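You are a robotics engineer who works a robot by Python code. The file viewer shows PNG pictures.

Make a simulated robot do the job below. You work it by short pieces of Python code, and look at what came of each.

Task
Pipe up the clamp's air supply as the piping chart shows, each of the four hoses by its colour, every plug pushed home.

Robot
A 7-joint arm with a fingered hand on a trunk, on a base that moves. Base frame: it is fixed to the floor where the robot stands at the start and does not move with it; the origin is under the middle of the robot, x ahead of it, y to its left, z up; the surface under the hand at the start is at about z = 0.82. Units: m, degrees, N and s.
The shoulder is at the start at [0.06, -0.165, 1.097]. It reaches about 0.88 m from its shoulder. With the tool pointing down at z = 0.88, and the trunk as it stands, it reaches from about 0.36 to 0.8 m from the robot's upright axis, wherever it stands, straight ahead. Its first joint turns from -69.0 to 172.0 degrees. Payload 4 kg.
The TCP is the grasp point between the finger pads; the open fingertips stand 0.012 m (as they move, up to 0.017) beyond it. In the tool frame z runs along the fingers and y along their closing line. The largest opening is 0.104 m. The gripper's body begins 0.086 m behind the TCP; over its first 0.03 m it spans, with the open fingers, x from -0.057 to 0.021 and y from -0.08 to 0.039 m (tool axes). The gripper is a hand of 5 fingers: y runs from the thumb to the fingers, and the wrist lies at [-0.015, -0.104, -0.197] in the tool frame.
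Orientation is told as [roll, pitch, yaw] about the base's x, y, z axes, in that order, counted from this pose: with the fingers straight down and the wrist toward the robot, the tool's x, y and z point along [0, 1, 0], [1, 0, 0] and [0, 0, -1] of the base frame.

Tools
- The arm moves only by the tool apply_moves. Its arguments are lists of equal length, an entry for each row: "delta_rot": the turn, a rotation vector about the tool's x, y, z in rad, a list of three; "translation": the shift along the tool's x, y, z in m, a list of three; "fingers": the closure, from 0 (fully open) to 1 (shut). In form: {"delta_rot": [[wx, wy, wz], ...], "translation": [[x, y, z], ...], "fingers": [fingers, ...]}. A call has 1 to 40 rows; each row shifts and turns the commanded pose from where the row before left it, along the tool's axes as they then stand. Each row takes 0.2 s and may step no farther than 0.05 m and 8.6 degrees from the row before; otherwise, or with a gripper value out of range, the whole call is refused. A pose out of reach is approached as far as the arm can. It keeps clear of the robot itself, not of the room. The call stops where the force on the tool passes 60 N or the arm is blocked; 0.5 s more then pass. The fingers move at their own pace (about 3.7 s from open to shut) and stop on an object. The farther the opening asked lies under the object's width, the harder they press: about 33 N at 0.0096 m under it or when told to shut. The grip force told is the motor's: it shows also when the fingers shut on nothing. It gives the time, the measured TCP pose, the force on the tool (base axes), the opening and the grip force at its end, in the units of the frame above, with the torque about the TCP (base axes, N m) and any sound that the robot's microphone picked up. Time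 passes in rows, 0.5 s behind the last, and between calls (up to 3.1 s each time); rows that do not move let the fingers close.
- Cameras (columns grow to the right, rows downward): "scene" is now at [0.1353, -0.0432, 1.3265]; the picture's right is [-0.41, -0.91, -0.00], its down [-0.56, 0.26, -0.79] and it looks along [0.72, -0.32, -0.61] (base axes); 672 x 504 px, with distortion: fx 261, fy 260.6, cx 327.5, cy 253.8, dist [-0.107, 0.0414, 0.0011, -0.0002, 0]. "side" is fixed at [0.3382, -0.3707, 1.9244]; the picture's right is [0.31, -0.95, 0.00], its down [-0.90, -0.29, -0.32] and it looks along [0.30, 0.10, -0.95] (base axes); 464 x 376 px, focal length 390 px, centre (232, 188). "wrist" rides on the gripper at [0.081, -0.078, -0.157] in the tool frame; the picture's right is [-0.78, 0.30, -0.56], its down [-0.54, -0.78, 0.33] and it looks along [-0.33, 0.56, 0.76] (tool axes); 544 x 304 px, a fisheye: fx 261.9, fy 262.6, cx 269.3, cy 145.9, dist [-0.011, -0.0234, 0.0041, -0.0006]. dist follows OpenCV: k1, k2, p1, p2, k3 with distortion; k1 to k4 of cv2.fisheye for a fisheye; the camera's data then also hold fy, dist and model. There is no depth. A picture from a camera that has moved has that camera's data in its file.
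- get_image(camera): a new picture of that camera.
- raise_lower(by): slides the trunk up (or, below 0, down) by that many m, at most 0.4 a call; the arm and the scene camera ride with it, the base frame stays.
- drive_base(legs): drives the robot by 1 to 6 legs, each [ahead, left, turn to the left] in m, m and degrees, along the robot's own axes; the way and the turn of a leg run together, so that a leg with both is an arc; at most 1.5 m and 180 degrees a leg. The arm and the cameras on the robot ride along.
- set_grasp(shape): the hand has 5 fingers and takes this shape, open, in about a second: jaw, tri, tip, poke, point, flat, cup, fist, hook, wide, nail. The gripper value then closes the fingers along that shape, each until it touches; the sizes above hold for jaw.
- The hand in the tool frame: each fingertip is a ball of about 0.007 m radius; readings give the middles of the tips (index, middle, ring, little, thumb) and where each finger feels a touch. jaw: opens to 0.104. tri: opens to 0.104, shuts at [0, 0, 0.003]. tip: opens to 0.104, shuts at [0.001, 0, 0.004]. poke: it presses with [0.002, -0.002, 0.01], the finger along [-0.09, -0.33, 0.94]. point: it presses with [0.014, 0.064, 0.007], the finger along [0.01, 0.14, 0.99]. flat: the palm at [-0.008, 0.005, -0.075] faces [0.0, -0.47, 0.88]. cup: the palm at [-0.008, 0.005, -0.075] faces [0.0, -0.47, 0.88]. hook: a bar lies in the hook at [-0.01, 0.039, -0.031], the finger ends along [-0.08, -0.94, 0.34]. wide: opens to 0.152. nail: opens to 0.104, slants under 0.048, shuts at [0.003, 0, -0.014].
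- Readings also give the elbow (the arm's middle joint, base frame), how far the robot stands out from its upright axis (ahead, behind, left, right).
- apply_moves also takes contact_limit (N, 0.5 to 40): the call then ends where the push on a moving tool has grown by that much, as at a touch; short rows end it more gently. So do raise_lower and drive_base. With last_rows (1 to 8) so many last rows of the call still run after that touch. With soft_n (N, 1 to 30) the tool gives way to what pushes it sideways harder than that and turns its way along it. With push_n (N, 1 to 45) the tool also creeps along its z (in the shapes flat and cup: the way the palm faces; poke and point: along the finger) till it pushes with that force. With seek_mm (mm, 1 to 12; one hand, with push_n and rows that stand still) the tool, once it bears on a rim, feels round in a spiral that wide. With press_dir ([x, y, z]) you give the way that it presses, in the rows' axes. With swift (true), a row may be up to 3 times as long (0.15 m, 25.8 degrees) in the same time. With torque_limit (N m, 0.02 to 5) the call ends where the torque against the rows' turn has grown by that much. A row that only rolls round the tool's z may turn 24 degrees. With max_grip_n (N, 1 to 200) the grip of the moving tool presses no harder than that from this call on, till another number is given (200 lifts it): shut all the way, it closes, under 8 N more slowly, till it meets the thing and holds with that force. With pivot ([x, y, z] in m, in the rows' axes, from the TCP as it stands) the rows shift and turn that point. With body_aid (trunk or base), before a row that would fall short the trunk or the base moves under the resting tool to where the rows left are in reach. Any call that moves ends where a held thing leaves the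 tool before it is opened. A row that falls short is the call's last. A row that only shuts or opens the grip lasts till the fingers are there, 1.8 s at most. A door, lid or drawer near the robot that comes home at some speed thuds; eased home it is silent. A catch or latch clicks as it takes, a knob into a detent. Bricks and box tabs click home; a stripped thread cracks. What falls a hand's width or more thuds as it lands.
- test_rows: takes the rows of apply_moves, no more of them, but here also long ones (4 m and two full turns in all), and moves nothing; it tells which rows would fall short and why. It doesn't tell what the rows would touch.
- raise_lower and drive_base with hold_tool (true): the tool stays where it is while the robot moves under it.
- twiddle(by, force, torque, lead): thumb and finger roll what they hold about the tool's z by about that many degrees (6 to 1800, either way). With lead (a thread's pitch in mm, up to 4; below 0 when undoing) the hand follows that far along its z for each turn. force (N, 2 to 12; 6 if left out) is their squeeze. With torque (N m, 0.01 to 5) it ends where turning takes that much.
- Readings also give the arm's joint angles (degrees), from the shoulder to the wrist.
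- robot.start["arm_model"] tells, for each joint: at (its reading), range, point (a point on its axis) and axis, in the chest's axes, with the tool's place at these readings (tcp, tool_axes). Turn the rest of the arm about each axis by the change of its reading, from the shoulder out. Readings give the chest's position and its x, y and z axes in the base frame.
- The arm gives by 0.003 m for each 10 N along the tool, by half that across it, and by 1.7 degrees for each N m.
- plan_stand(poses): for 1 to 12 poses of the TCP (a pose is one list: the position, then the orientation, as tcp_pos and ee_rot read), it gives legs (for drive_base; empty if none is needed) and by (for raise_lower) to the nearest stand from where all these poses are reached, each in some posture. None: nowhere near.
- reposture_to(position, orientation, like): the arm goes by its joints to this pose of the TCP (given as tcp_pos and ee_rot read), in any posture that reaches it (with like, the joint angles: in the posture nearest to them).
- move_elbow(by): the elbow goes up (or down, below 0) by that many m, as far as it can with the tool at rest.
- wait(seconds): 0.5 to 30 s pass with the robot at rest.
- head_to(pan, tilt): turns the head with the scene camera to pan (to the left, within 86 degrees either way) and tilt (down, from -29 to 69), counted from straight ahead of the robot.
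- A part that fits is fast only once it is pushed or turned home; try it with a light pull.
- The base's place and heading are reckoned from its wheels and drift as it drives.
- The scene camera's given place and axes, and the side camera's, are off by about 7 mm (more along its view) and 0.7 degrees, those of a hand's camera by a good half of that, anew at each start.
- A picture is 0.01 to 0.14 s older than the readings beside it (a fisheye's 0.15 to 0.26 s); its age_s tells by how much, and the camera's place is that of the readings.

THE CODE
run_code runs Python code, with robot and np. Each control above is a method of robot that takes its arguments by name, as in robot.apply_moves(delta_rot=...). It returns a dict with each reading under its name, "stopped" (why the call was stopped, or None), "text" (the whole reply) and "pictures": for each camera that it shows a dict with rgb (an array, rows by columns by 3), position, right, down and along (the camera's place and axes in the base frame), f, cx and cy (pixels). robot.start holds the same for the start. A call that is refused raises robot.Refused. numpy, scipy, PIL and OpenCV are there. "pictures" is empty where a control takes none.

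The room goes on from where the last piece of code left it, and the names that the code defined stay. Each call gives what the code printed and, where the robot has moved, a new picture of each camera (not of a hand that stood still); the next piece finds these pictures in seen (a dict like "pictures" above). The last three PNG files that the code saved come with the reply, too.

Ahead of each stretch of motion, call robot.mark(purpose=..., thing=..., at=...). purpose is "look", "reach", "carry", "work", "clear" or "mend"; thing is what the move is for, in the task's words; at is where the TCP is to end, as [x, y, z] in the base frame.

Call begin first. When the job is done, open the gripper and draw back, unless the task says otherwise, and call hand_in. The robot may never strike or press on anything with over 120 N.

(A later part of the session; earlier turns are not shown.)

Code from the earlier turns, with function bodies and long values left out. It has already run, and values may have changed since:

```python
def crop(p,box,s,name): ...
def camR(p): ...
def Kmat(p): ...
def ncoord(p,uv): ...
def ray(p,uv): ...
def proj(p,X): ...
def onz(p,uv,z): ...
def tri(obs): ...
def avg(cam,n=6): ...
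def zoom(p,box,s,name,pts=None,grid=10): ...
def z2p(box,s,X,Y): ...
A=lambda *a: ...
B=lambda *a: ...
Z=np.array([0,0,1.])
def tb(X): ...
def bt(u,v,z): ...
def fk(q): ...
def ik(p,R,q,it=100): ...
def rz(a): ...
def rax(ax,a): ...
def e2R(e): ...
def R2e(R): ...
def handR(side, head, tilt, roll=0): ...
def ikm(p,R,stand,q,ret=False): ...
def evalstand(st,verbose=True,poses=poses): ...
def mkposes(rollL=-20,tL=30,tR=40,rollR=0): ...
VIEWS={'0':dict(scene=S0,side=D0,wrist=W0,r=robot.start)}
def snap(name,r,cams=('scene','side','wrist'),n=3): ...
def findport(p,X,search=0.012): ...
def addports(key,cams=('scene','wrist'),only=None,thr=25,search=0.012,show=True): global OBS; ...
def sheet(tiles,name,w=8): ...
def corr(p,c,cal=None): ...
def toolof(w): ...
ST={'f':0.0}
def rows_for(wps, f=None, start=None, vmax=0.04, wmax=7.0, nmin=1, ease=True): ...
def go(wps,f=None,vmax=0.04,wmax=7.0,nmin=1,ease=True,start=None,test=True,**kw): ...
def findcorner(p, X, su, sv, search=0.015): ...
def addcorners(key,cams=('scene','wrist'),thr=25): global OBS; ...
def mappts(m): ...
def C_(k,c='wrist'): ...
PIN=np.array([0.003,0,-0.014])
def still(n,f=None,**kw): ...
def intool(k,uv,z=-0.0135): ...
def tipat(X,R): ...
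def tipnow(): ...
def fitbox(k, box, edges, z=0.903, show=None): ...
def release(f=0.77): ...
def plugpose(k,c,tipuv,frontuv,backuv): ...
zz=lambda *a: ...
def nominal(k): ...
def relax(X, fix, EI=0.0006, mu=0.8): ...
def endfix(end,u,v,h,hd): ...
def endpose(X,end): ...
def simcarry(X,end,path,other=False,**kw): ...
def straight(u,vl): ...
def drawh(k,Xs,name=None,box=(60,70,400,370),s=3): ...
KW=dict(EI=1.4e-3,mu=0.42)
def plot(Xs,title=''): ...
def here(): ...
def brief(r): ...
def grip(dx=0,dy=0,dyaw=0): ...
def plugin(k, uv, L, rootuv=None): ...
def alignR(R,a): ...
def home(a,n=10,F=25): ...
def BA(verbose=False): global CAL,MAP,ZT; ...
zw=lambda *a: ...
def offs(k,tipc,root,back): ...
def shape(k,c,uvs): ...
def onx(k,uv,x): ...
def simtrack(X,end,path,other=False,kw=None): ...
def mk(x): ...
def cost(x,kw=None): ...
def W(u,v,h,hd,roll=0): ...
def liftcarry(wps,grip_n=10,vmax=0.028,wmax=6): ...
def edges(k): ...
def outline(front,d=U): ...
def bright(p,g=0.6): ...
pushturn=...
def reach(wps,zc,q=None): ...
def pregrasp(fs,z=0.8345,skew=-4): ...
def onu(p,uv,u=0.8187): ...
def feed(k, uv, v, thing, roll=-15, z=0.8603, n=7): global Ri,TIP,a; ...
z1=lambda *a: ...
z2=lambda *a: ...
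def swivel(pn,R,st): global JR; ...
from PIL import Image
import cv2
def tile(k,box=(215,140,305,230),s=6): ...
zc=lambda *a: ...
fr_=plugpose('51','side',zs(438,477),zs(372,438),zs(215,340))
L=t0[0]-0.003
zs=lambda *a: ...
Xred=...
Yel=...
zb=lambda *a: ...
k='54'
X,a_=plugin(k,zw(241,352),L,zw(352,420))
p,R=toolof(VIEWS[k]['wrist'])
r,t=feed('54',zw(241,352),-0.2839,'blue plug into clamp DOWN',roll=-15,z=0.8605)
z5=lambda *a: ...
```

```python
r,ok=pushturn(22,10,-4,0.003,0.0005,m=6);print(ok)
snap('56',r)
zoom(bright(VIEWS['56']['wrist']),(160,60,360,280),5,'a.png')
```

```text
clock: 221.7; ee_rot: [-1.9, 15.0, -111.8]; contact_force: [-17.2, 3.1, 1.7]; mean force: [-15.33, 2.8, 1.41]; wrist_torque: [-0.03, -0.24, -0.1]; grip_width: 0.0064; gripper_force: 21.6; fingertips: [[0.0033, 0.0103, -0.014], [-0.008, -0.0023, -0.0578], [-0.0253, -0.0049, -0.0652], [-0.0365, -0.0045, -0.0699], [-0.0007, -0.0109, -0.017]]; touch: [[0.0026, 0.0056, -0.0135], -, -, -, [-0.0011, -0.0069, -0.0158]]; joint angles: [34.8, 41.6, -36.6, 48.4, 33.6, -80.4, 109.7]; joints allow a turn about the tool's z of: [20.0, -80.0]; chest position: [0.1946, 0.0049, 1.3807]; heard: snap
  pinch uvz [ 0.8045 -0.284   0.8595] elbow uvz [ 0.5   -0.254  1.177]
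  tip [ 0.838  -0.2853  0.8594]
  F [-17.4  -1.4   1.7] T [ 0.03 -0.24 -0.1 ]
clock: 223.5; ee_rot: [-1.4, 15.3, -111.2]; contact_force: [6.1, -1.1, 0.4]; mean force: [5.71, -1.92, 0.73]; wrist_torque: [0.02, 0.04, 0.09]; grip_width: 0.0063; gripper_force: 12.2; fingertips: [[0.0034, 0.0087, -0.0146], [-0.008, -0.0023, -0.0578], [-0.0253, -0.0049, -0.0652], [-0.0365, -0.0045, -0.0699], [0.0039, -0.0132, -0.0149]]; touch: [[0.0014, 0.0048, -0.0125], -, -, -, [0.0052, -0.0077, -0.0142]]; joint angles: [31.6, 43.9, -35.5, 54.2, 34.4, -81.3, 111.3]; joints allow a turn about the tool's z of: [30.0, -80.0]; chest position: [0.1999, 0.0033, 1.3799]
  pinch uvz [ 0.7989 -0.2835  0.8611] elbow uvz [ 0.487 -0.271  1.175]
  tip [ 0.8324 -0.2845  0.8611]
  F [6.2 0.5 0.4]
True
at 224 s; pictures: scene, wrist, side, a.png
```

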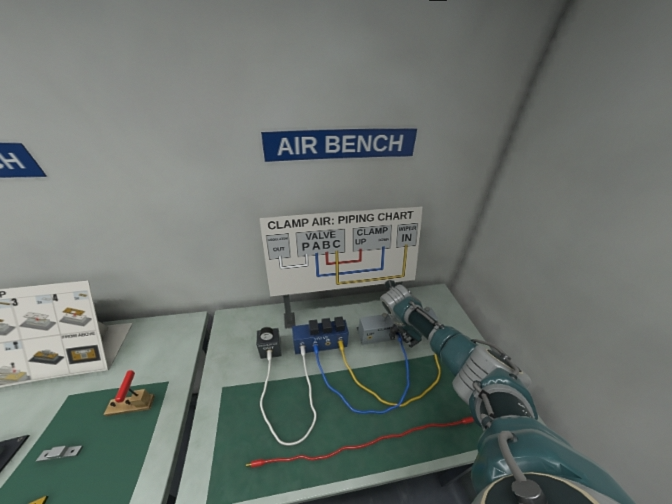

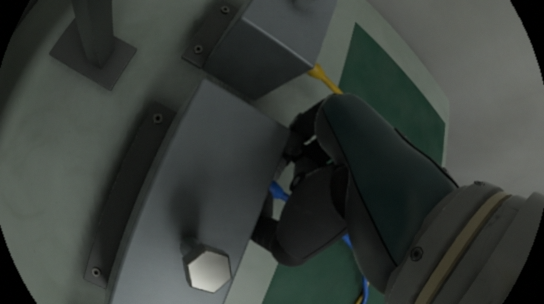

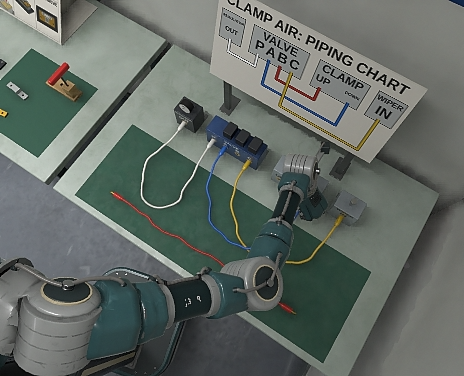

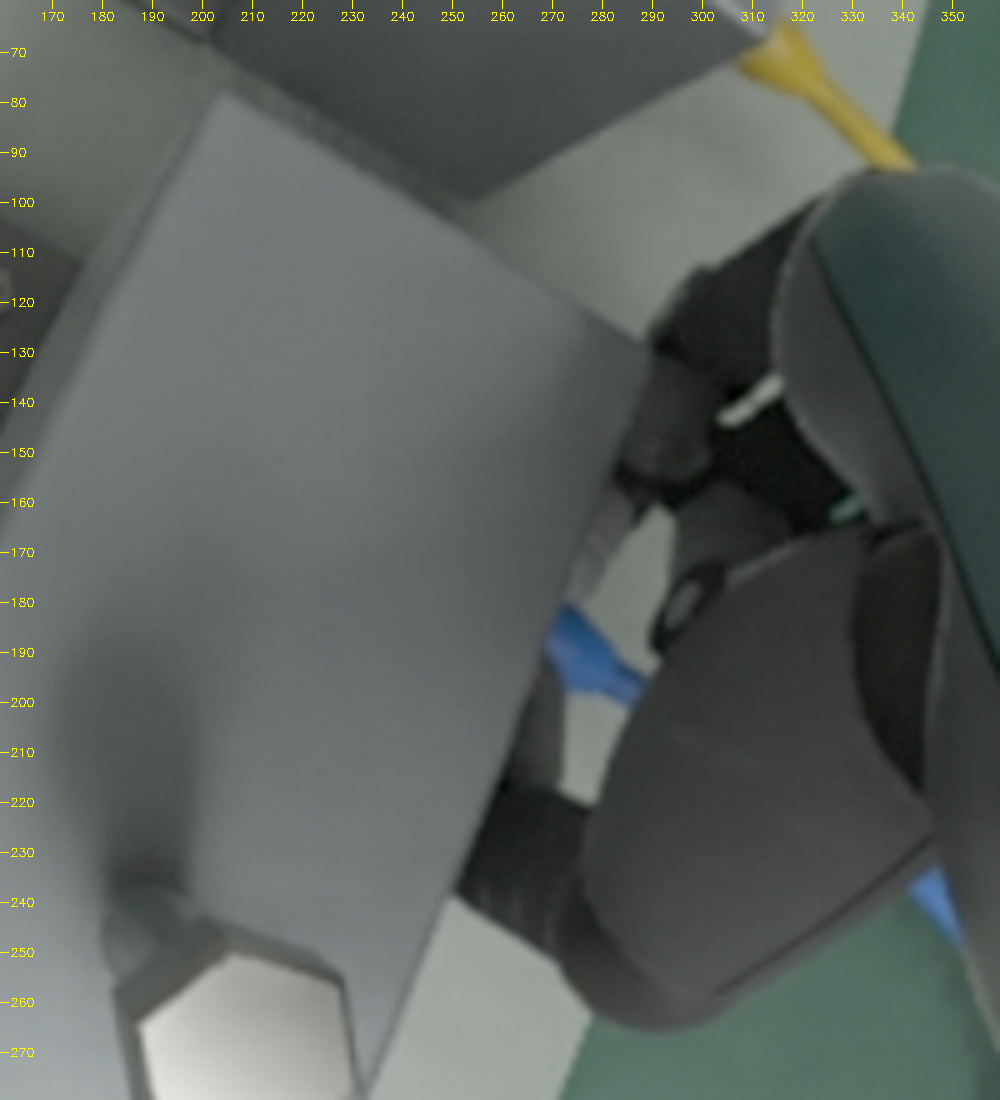

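```python
gR,RgR=pregrasp([fr_]);g0=gR.copy();g0[2]=0.8265;print(tb(gR))
for zc_ in (1.38,1.395,1.41):
    for nm,(pn,R) in {'grasp':(g0,RgR),'above':(g0+Z*0.03,RgR)}.items():
        o=swivel(pn,R,(0.191,0.059,0,zc_));print(zc_,nm,[(int(q[2]),int(m)) for q,m in o[::2] if -60<q[2]<90])
snap('56',ST['r'],n=6)
zoom(VIEWS['56']['side'],(95,175,175,235),14,'a.png')
zoom(VIEWS['56']['scene'],(230,430,310,490),14,'b.png')
zoom(VIEWS['56']['scene'],(230,310,490,490),5,'c.png')
```

```text
[ 0.5246 -0.3806  0.8345]
1.38 grasp [(-59, -13), (-43, -13), (-28, -12), (-14, -9), (-2, -6), (9, 0), (19, 3), (28, 0), (38, 0), (47, 0), (57, 3), (67, 8), (78, 14), (89, 21)]
1.38 above [(-51, -15), (-36, -15), (-21, -14), (-8, -11), (3, -7), (13, -1), (22, -2), (31, -4), (39, -5), (47, -4), (56, -1), (66, 3), (76, 9), (87, 16)]
1.395 grasp [(-46, -11), (-31, -10), (-17, -8), (-4, -5), (7, 0), (17, 5), (27, 3), (37, 2), (47, 3), (57, 6), (68, 10), (79, 16)]
1.395 above [(-55, -14), (-39, -14), (-24, -13), (-11, -10), (0, -6), (11, -1), (21, 0), (30, -2), (38, -2), (47, -1), (57, 1), (67, 5), (77, 11), (88, 18)]
1.41 grasp [(-49, -10), (-34, -9), (-20, -7), (-7, -3), (5, 0), (16, 6), (27, 6), (37, 5), (47, 6), (58, 9), (69, 13), (81, 19)]
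1.41 above [(-59, -13), (-43, -13), (-28, -12), (-14, -9), (-2, -6), (9, 0), (19, 3), (28, 0), (38, 0), (47, 0), (57, 3), (67, 8), (78, 14), (89, 21)]
at 224 s; pictures: a.png, b.png, c.png
```

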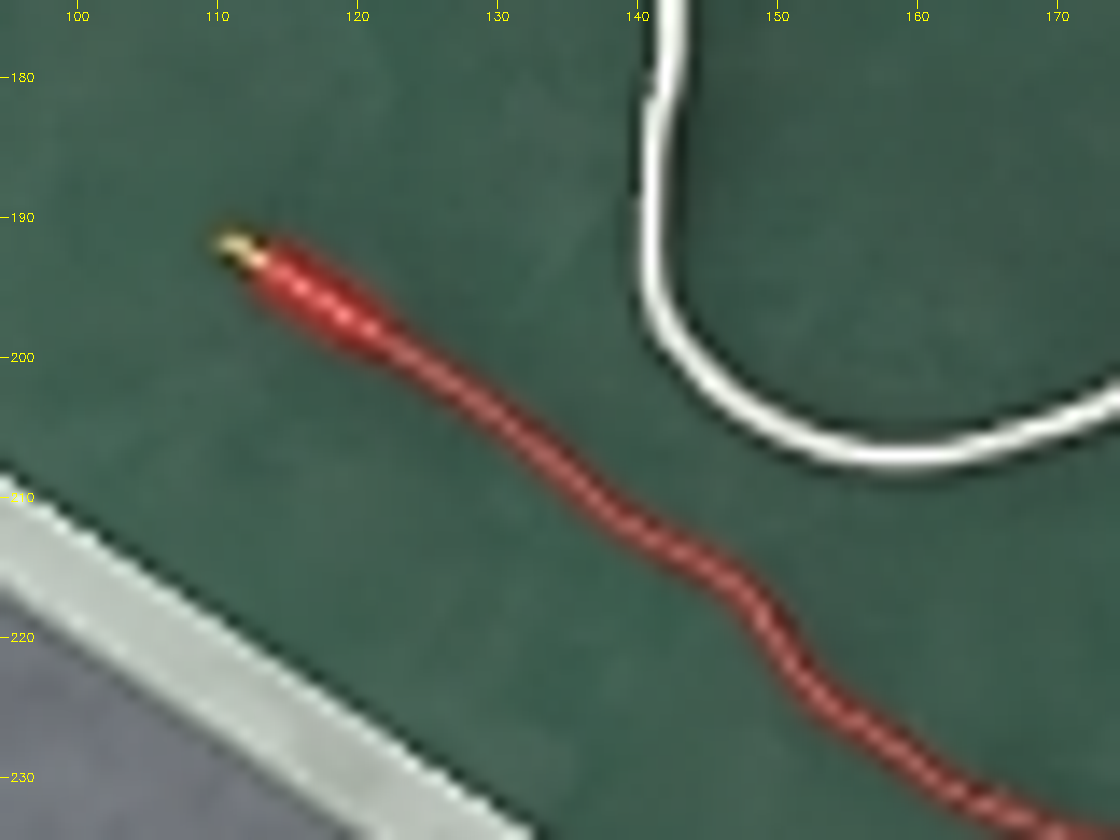

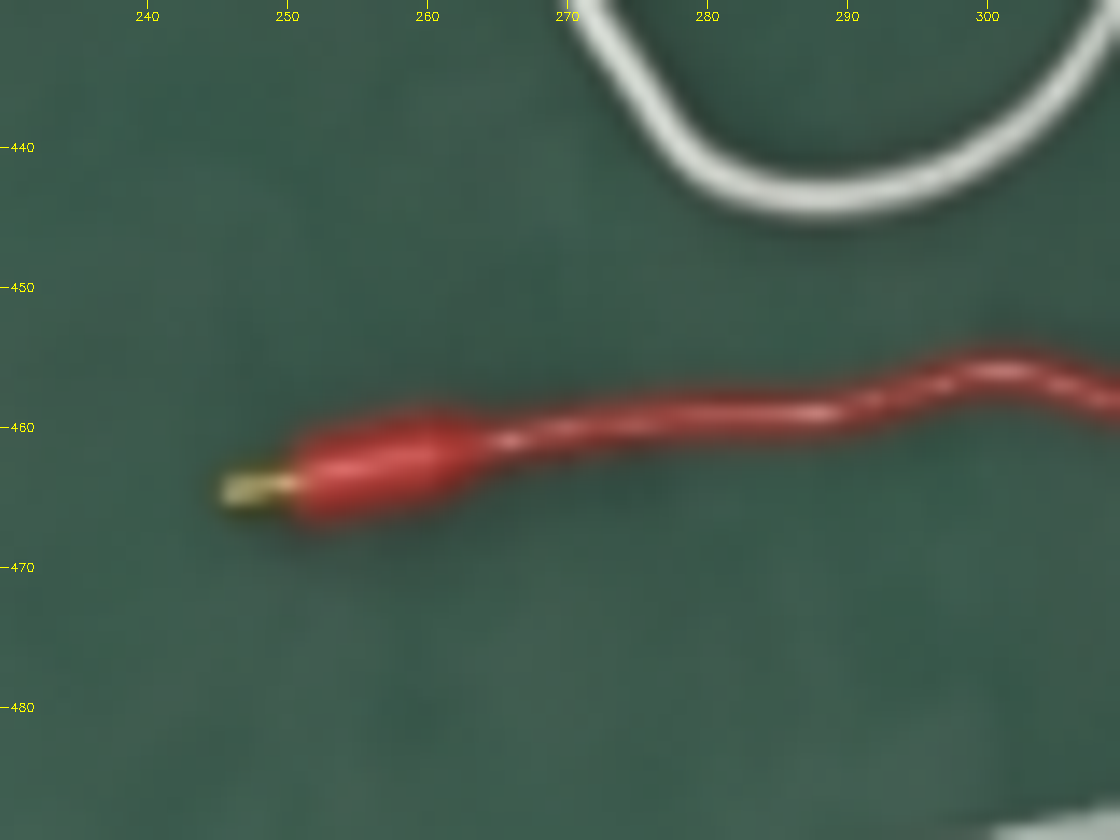

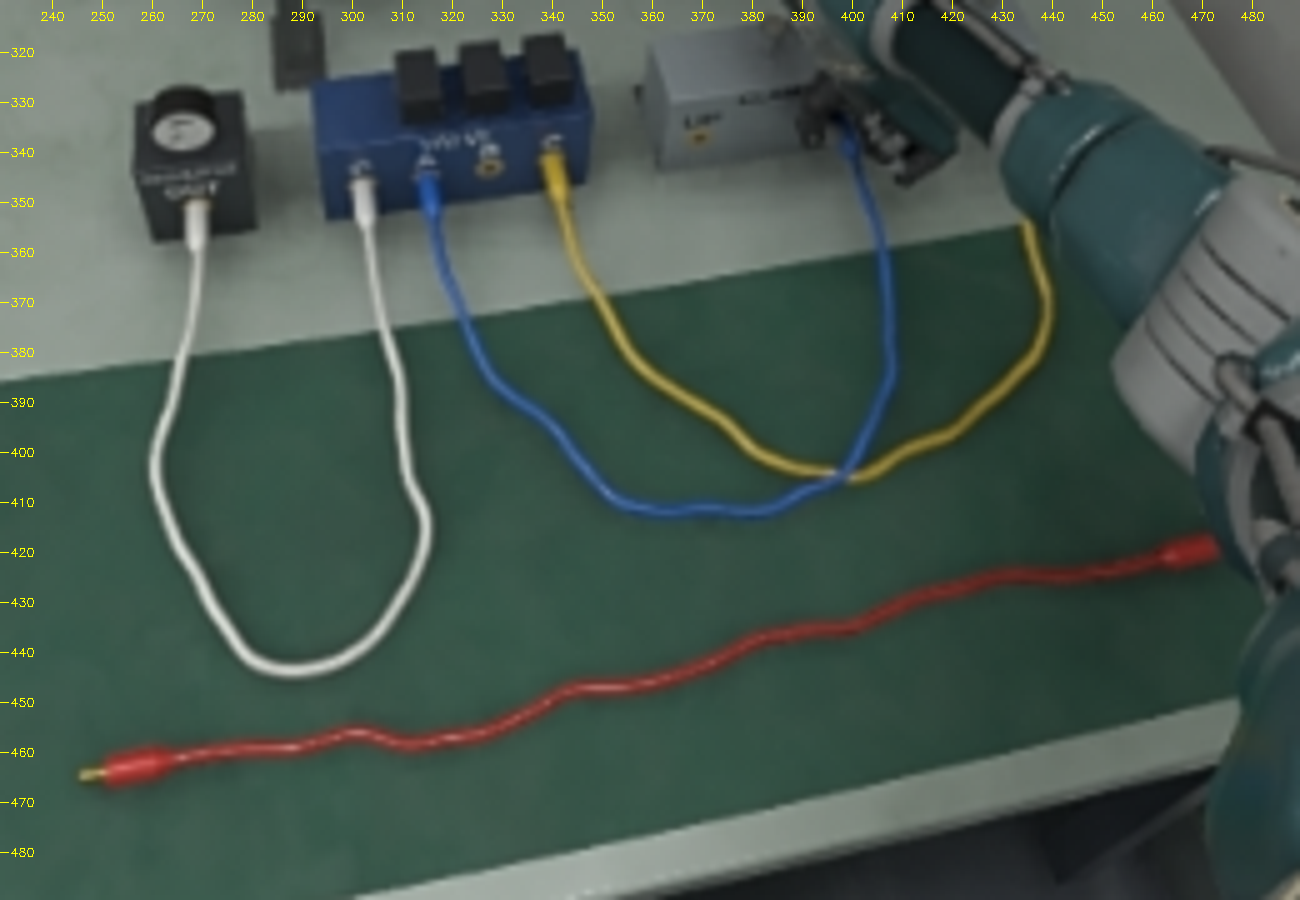

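```python
zs=lambda *a:z2p((95,175),14,*a);zc=lambda *a:z2p((230,430),14,*a)
f1=plugpose('56','side',zs(215,235),zs(262,263),zs(395,348))
f2=plugpose('56','scene',zc(218,495),zc(297,482),zc(482,446))
gL,RgL=pregrasp([f1,f2]);print(tb(gL))
z5=lambda *a:z2p((230,310),5,*a)
Blu=np.array([tb(onz(C_('56','scene'),z5(*u),h)) for u,h in zip([(427,172),(432,220),(450,285),(492,380),(550,420),(618,502),(770,512),(845,470),(890,370),(880,220),(850,150)],[.86,.86,.85,.83]+[.824]*3+[.83,.835,.855,.86])])
Whi=np.array([tb(onz(C_('56','scene'),z5(*u),h)) for u,h in zip([(197,203),(195,290),(155,470),(190,575),(250,660),(300,672),(380,630),(428,520),(403,400),(375,270),(362,180)],[.86,.85,.826]+[.824]*5+[.83,.852,.86])])
def show(paths,X,end,other=False,kw=None):
    T=[];res={}
    f=lambda P:np.c_[(0.42-P[:,1])*1000,(0.87-P[:,0])*1000].astype(np.int32)
    for n,pa in paths.items():
        Xs,al=simtrack(X,end,pa,other=other,kw=kw);e=endpose(Xs[-1],'R' if end=='L' else 'L');im=plot(Xs,n+' min u %.3f '%al[:,:,0].min()+str(e.round(3)));res[n]=Xs[-1]
        for P_,c in ((Yel,(220,200,0)),(Blu,(0,80,255)),(Whi,(160,160,160))):cv2.polylines(im,[f(P_)],False,c,4)
        T.append(im)
    sheet(T,'a.png',2 if len(T)>3 else 1);return res
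E_=(.80,-.04,.036,0)
paths={'a':[(.523,.185,.03,90),(.53,.10,.06,92),(.72,-.01,.09,40),(.76,-.04,.07,2),E_],
'b':[(.523,.185,.03,90),(.53,.05,.06,90),(.70,-.03,.10,40),(.76,-.04,.08,2),E_],
'c':[(.523,.185,.03,90),(.53,.0,.06,88),(.68,-.04,.10,40),(.76,-.04,.08,2),E_],
'd':[(.523,.185,.03,90),(.56,.07,.07,80),(.70,-.02,.11,35),(.76,-.04,.08,2),E_],
'e':[(.523,.185,.03,90),(.55,.03,.05,85),(.66,-.04,.09,45),(.76,-.04,.08,2),E_],
'f':[(.523,.185,.03,90),(.60,.12,.08,70),(.72,.0,.11,25),(.76,-.04,.08,2),E_]}
res=show(paths,Xred,'L')
```

```text
front [0.526  0.2063 0.8265] head 91.3 stem 0.0121 body 0.0349
front [0.5263 0.2046 0.8265] head 90.5 stem 0.0137 body 0.0324
[0.5276 0.1864 0.8345]
at 224 s; pictures: none, as the robot has not moved
```

```python
import os;print(os.getcwd());Image.open('a.png').save('d.png')
for n,X in res.items():print(n,endpose(X,'R'))
```

```text
/workdir/runs/start0
a [  0.5285  -0.477   -0.0002 -87.7238]
b [  0.5266  -0.4956  -0.0002 -96.9195]
c [   0.53     -0.5038   -0.0002 -100.6184]
d [  0.5308  -0.4787  -0.0002 -87.4169]
e [  0.5275  -0.4982  -0.0002 -98.0847]
f [  0.5329  -0.4247  -0.0002 -79.5346]
at 224 s; pictures: none, as the robot has not moved
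```

View /workdir/runs/start0/d.png

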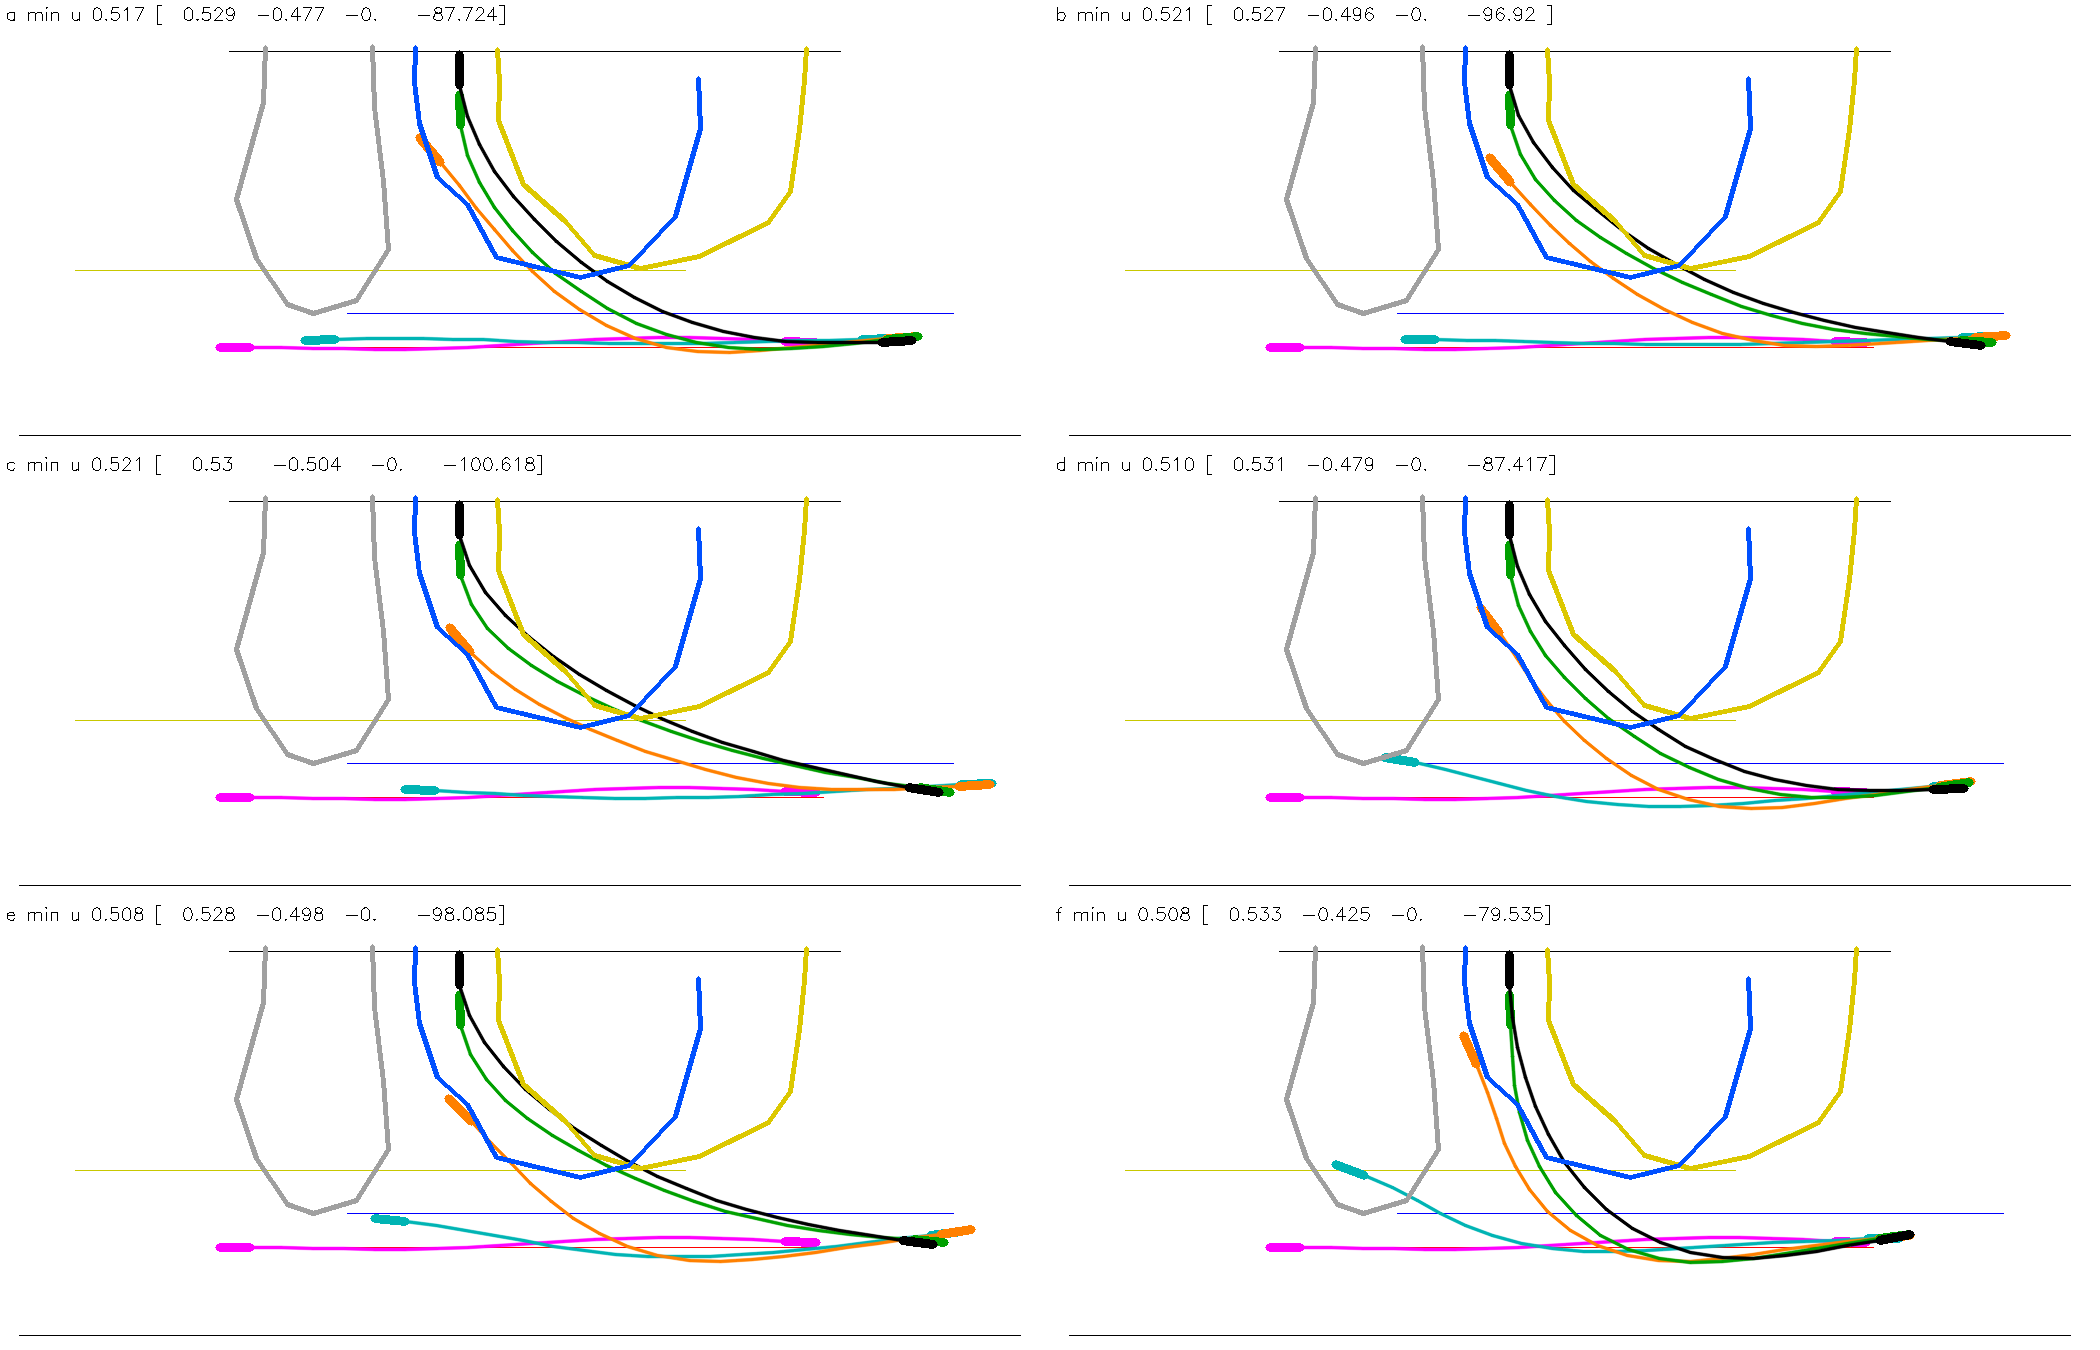

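```python
def marg(e,zc_=1.38):
    out=[]
    for h in (0,0.03):
        pn,R=W(e[0],e[1],h,e[3]-4);o=swivel(pn,R,(0.191,0.059,0,zc_));out.append(round(max([m for q,m in o if -35<q[2]<20] or [-99])))
    return out
print(marg([.553,-.451,0,-95.7]))
paths={'f':[(.526,.186,.03,90),(.60,.12,.08,70),(.72,.0,.11,25),(.76,-.04,.08,2),E_],
'g':[(.526,.186,.03,90),(.58,.08,.08,65),(.71,-.01,.11,20),(.76,-.04,.08,2),E_],
'h':[(.526,.186,.03,90),(.60,.07,.08,60),(.71,-.02,.10,15),(.76,-.04,.075,2),E_],
'i':[(.526,.186,.03,90),(.61,.10,.08,60),(.69,-.03,.09,15),(.76,-.04,.075,2),E_],
'j':[(.526,.186,.03,90),(.62,.12,.09,60),(.70,-.04,.09,15),(.76,-.04,.075,2),E_],
'k':[(.526,.186,.03,90),(.58,.11,.08,70),(.68,-.02,.10,25),(.76,-.04,.08,2),E_]}
for kw in (dict(EI=0.001,mu=0.5),dict(EI=0.002,mu=0.4),KW):
    res=show(paths,Xred,'L',kw=kw);print(kw)
    for n,X in res.items():e=endpose(X,'R');print(n,e,X[:,0].min().round(3),marg(e))
Image.open('a.png').resize((1575,1012)).save('d.png')
```

```text
[12, 7]
{'EI': 0.001, 'mu': 0.5}
f [  0.5308  -0.4056  -0.0002 -86.8   ] 0.513 [6, 2]
g [  0.5328  -0.4374  -0.0002 -86.4177] 0.52 [11, 7]
h [  0.5334  -0.4345  -0.0002 -84.4234] 0.518 [11, 7]
i [  0.5321  -0.415   -0.0002 -82.5243] 0.51 [9, 6]
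j [  0.5314  -0.3987  -0.0002 -80.3905] 0.504 [8, 5]
k [  0.5323  -0.4251  -0.0002 -84.2141] 0.515 [10, 6]
{'EI': 0.002, 'mu': 0.4}
f [  0.5304  -0.4361  -0.0002 -78.6972] 0.513 [12, 9]
g [  0.5304  -0.4611  -0.0002 -83.6541] 0.523 [14, 10]
h [  0.5288  -0.4613  -0.0002 -84.1733] 0.522 [13, 10]
i [  0.5262  -0.4542  -0.0002 -82.8636] 0.518 [13, 10]
j [  0.5237  -0.4462  -0.0002 -81.492 ] 0.513 [12, 9]
k [  0.5266  -0.4628  -0.0002 -85.1766] 0.522 [13, 10]
{'EI': 0.0014, 'mu': 0.42}
f [  0.5329  -0.4244  -0.0002 -79.3482] 0.512 [10, 8]
g [  0.5355  -0.4545  -0.0002 -79.8705] 0.521 [14, 10]
h [  0.5356  -0.4535  -0.0002 -78.6542] 0.52 [14, 11]
i [  0.5355  -0.4407  -0.0002 -75.0958] 0.513 [14, 10]
j [  0.5352  -0.4284  -0.0002 -72.0399] 0.507 [14, 10]
k [  0.5355  -0.4511  -0.0002 -77.5666] 0.518 [14, 11]
at 224 s; pictures: d.png
```

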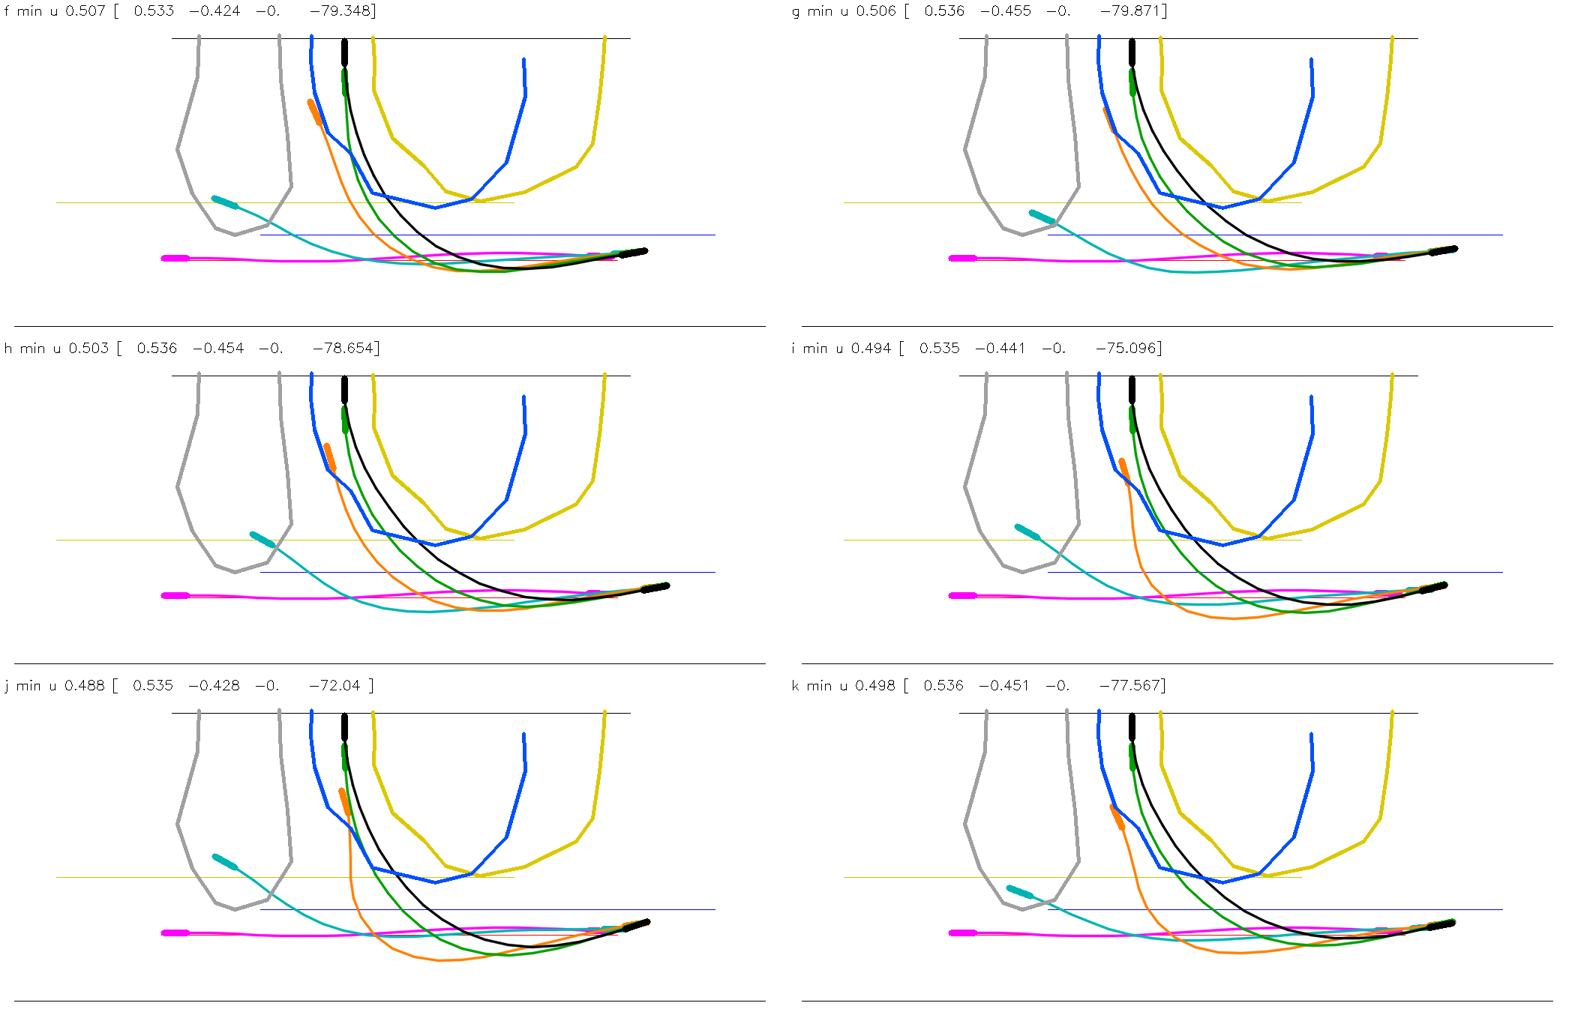

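```python
release(0.77)
robot.mark(purpose='reach',thing='red hose, left plug',at=(gL-RgL@PIN).tolist())
r=go([W(.73,-0.23,.09,8,-8),W(.565,.11,.075,72),(gL+Z*0.022,RgL),(gL,RgL)],f=0.77)
snap('57',r)
zoom(bright(VIEWS['57']['wrist']),(200,120,340,260),8,'a.png',nominal('57'))
```

```text
clock: 226.3; ee_rot: [-1.9, 15.3, -111.8]; contact_force: [0.4, -0.8, -0.2]; wrist_torque: [0.02, -0.01, -0.01]; grip_width: 0.0231; gripper_force: 0.0; fingertips: [[0.0021, 0.0195, -0.0129], [-0.0087, -0.0043, -0.0479], [-0.0249, -0.0068, -0.0562], [-0.0362, -0.0078, -0.0618], [0.002, -0.019, -0.0146]]; joint angles: [28.8, 47.4, -33.8, 61.3, 36.1, -85.2, 113.0]; joints allow a turn about the tool's z of: [40.0, -80.0]; chest position: [0.1983, 0.0047, 1.3817]
  pinch uvz [ 0.7857 -0.2889  0.882 ] elbow uvz [ 0.474 -0.287  1.18 ]
16 rows
clock: 230.6; ee_rot: [0.1, 0.0, -18.0]; contact_force: [0.1, 0.1, -1.1]; wrist_torque: [0.05, -0.03, -0.01]; grip_width: 0.0231; gripper_force: 0.0; fingertips: [[0.0021, 0.0195, -0.0129], [-0.0087, -0.0043, -0.0479], [-0.0247, -0.0074, -0.0559], [-0.0362, -0.0078, -0.0618], [0.002, -0.019, -0.0146]]; joint angles: [23.0, 18.7, -83.8, 97.7, -11.6, -88.6, 100.9]; joints allow a turn about the tool's z of: [70.0, -120.0]; chest position: [0.199, 0.0061, 1.3805]
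  pinch uvz [0.5256 0.1868 0.8357] elbow uvz [ 0.438 -0.139  1.079]
  err mm [-2.   0.4  1.2] deg [-0.03 -0.17 -0.09]
at 231 s; pictures: scene, wrist, side, a.png
```

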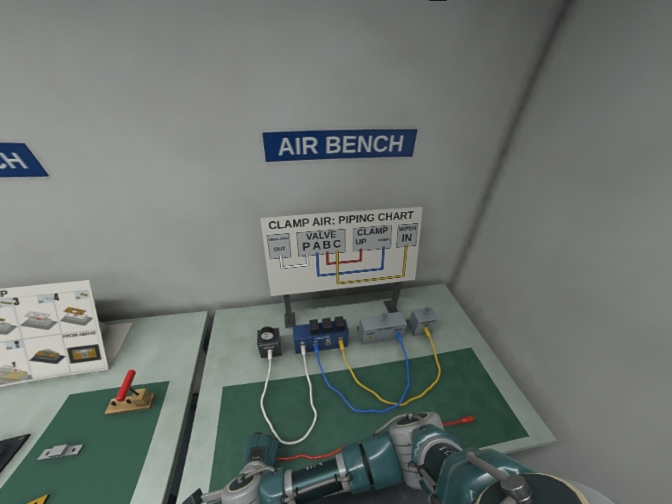

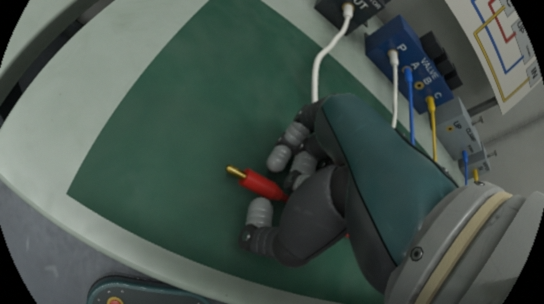

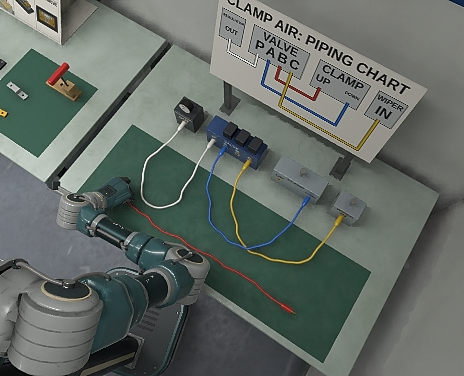

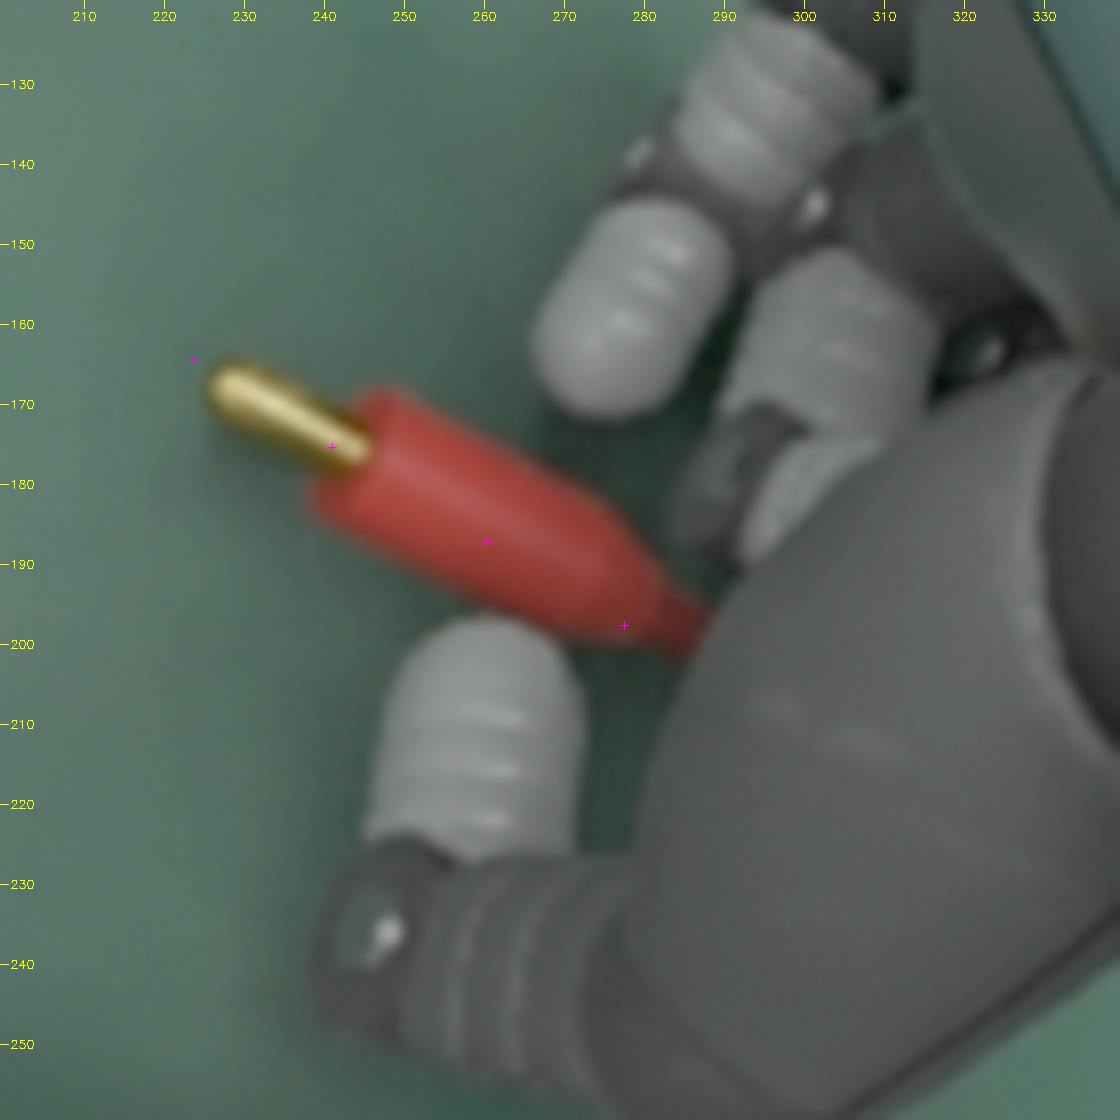

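```python
o=offs('57',(241,388),(350,447),(662,612))
r=grip(o[0]-0.0006,o[1],0)
snap('58',r)
zoom(bright(VIEWS['58']['wrist']),(200,120,340,260),8,'a.png',nominal('58'))
zoom(bright(VIEWS['58']['wrist']),(330,0,510,200),6,'b.png')
```

```text
[[ 0.0297 -0.0008 -0.0054]
 [ 0.0186 -0.0001 -0.0054]
 [-0.0164  0.0022 -0.0054]]
(np.float64(-0.0026967333740073214), np.float64(0.0019516513589049656), np.float64(3.7386718406745594))
clock: 231.3; ee_rot: [0.2, -0.1, -18.0]; contact_force: [0.0, 0.0, 3.2]; wrist_torque: [0.02, -0.05, -0.01]; grip_width: 0.0234; gripper_force: 0.1; fingertips: [[0.0016, 0.0198, -0.0132], [-0.0087, -0.0043, -0.0479], [-0.0247, -0.0074, -0.0559], [-0.0362, -0.0078, -0.0618], [0.002, -0.019, -0.0146]]; touch: [[0.0058, 0.0152, -0.0077], -, -, -, -]; joint angles: [22.7, 19.1, -83.8, 96.5, -12.0, -87.0, 101.3]; joints allow a turn about the tool's z of: [80.0, -120.0]; chest position: [0.1988, 0.0061, 1.3805]
  pinch uvz [0.5265 0.1831 0.8271] elbow uvz [ 0.436 -0.142  1.08 ]
clock: 232.1; ee_rot: [0.2, -0.1, -18.0]; contact_force: [0.1, -0.4, 3.6]; mean force: [-0.29, 0.2, 2.61]; wrist_torque: [0.02, -0.01, -0.04]; grip_width: 0.0247; gripper_force: 0.0; fingertips: [[0.0036, 0.0185, -0.0142], [-0.009, -0.0045, -0.047], [-0.0247, -0.0074, -0.0559], [-0.0362, -0.0078, -0.0618], [0.0021, -0.0202, -0.0146]]; touch: [[0.0065, 0.015, -0.0068], -, -, -, [0.0023, -0.0203, -0.0068]]; joint angles: [22.7, 19.0, -83.8, 96.3, -12.0, -87.0, 101.4]; joints allow a turn about the tool's z of: [80.0, -120.0]; chest position: [0.1972, 0.0062, 1.3806]
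  pinch uvz [0.5264 0.1829 0.8266] elbow uvz [ 0.436 -0.14   1.081]
clock: 234.1; ee_rot: [0.3, -0.2, -17.9]; contact_force: [1.3, -0.3, 4.1]; mean force: [0.27, -0.1, 2.5]; wrist_torque: [0.04, -0.09, -0.01]; grip_width: 0.0091; gripper_force: 4.9; fingertips: [[0.0033, 0.0111, -0.0137], [-0.0085, -0.0046, -0.0551], [-0.0251, -0.0063, -0.0615], [-0.0353, -0.0087, -0.0668], [0.0031, -0.0126, -0.0159]]; touch: [[0.0048, 0.01, -0.0101], -, -, -, [0.0022, -0.0071, -0.0149]]; joint angles: [22.6, 19.0, -83.8, 96.4, -12.2, -87.0, 101.4]; joints allow a turn about the tool's z of: [80.0, -120.0]; chest position: [0.1975, 0.0062, 1.3807]
  pinch uvz [0.5267 0.1829 0.8268] elbow uvz [ 0.436 -0.14   1.081]
at 234 s; pictures: scene, wrist, side, a.png, b.png
```

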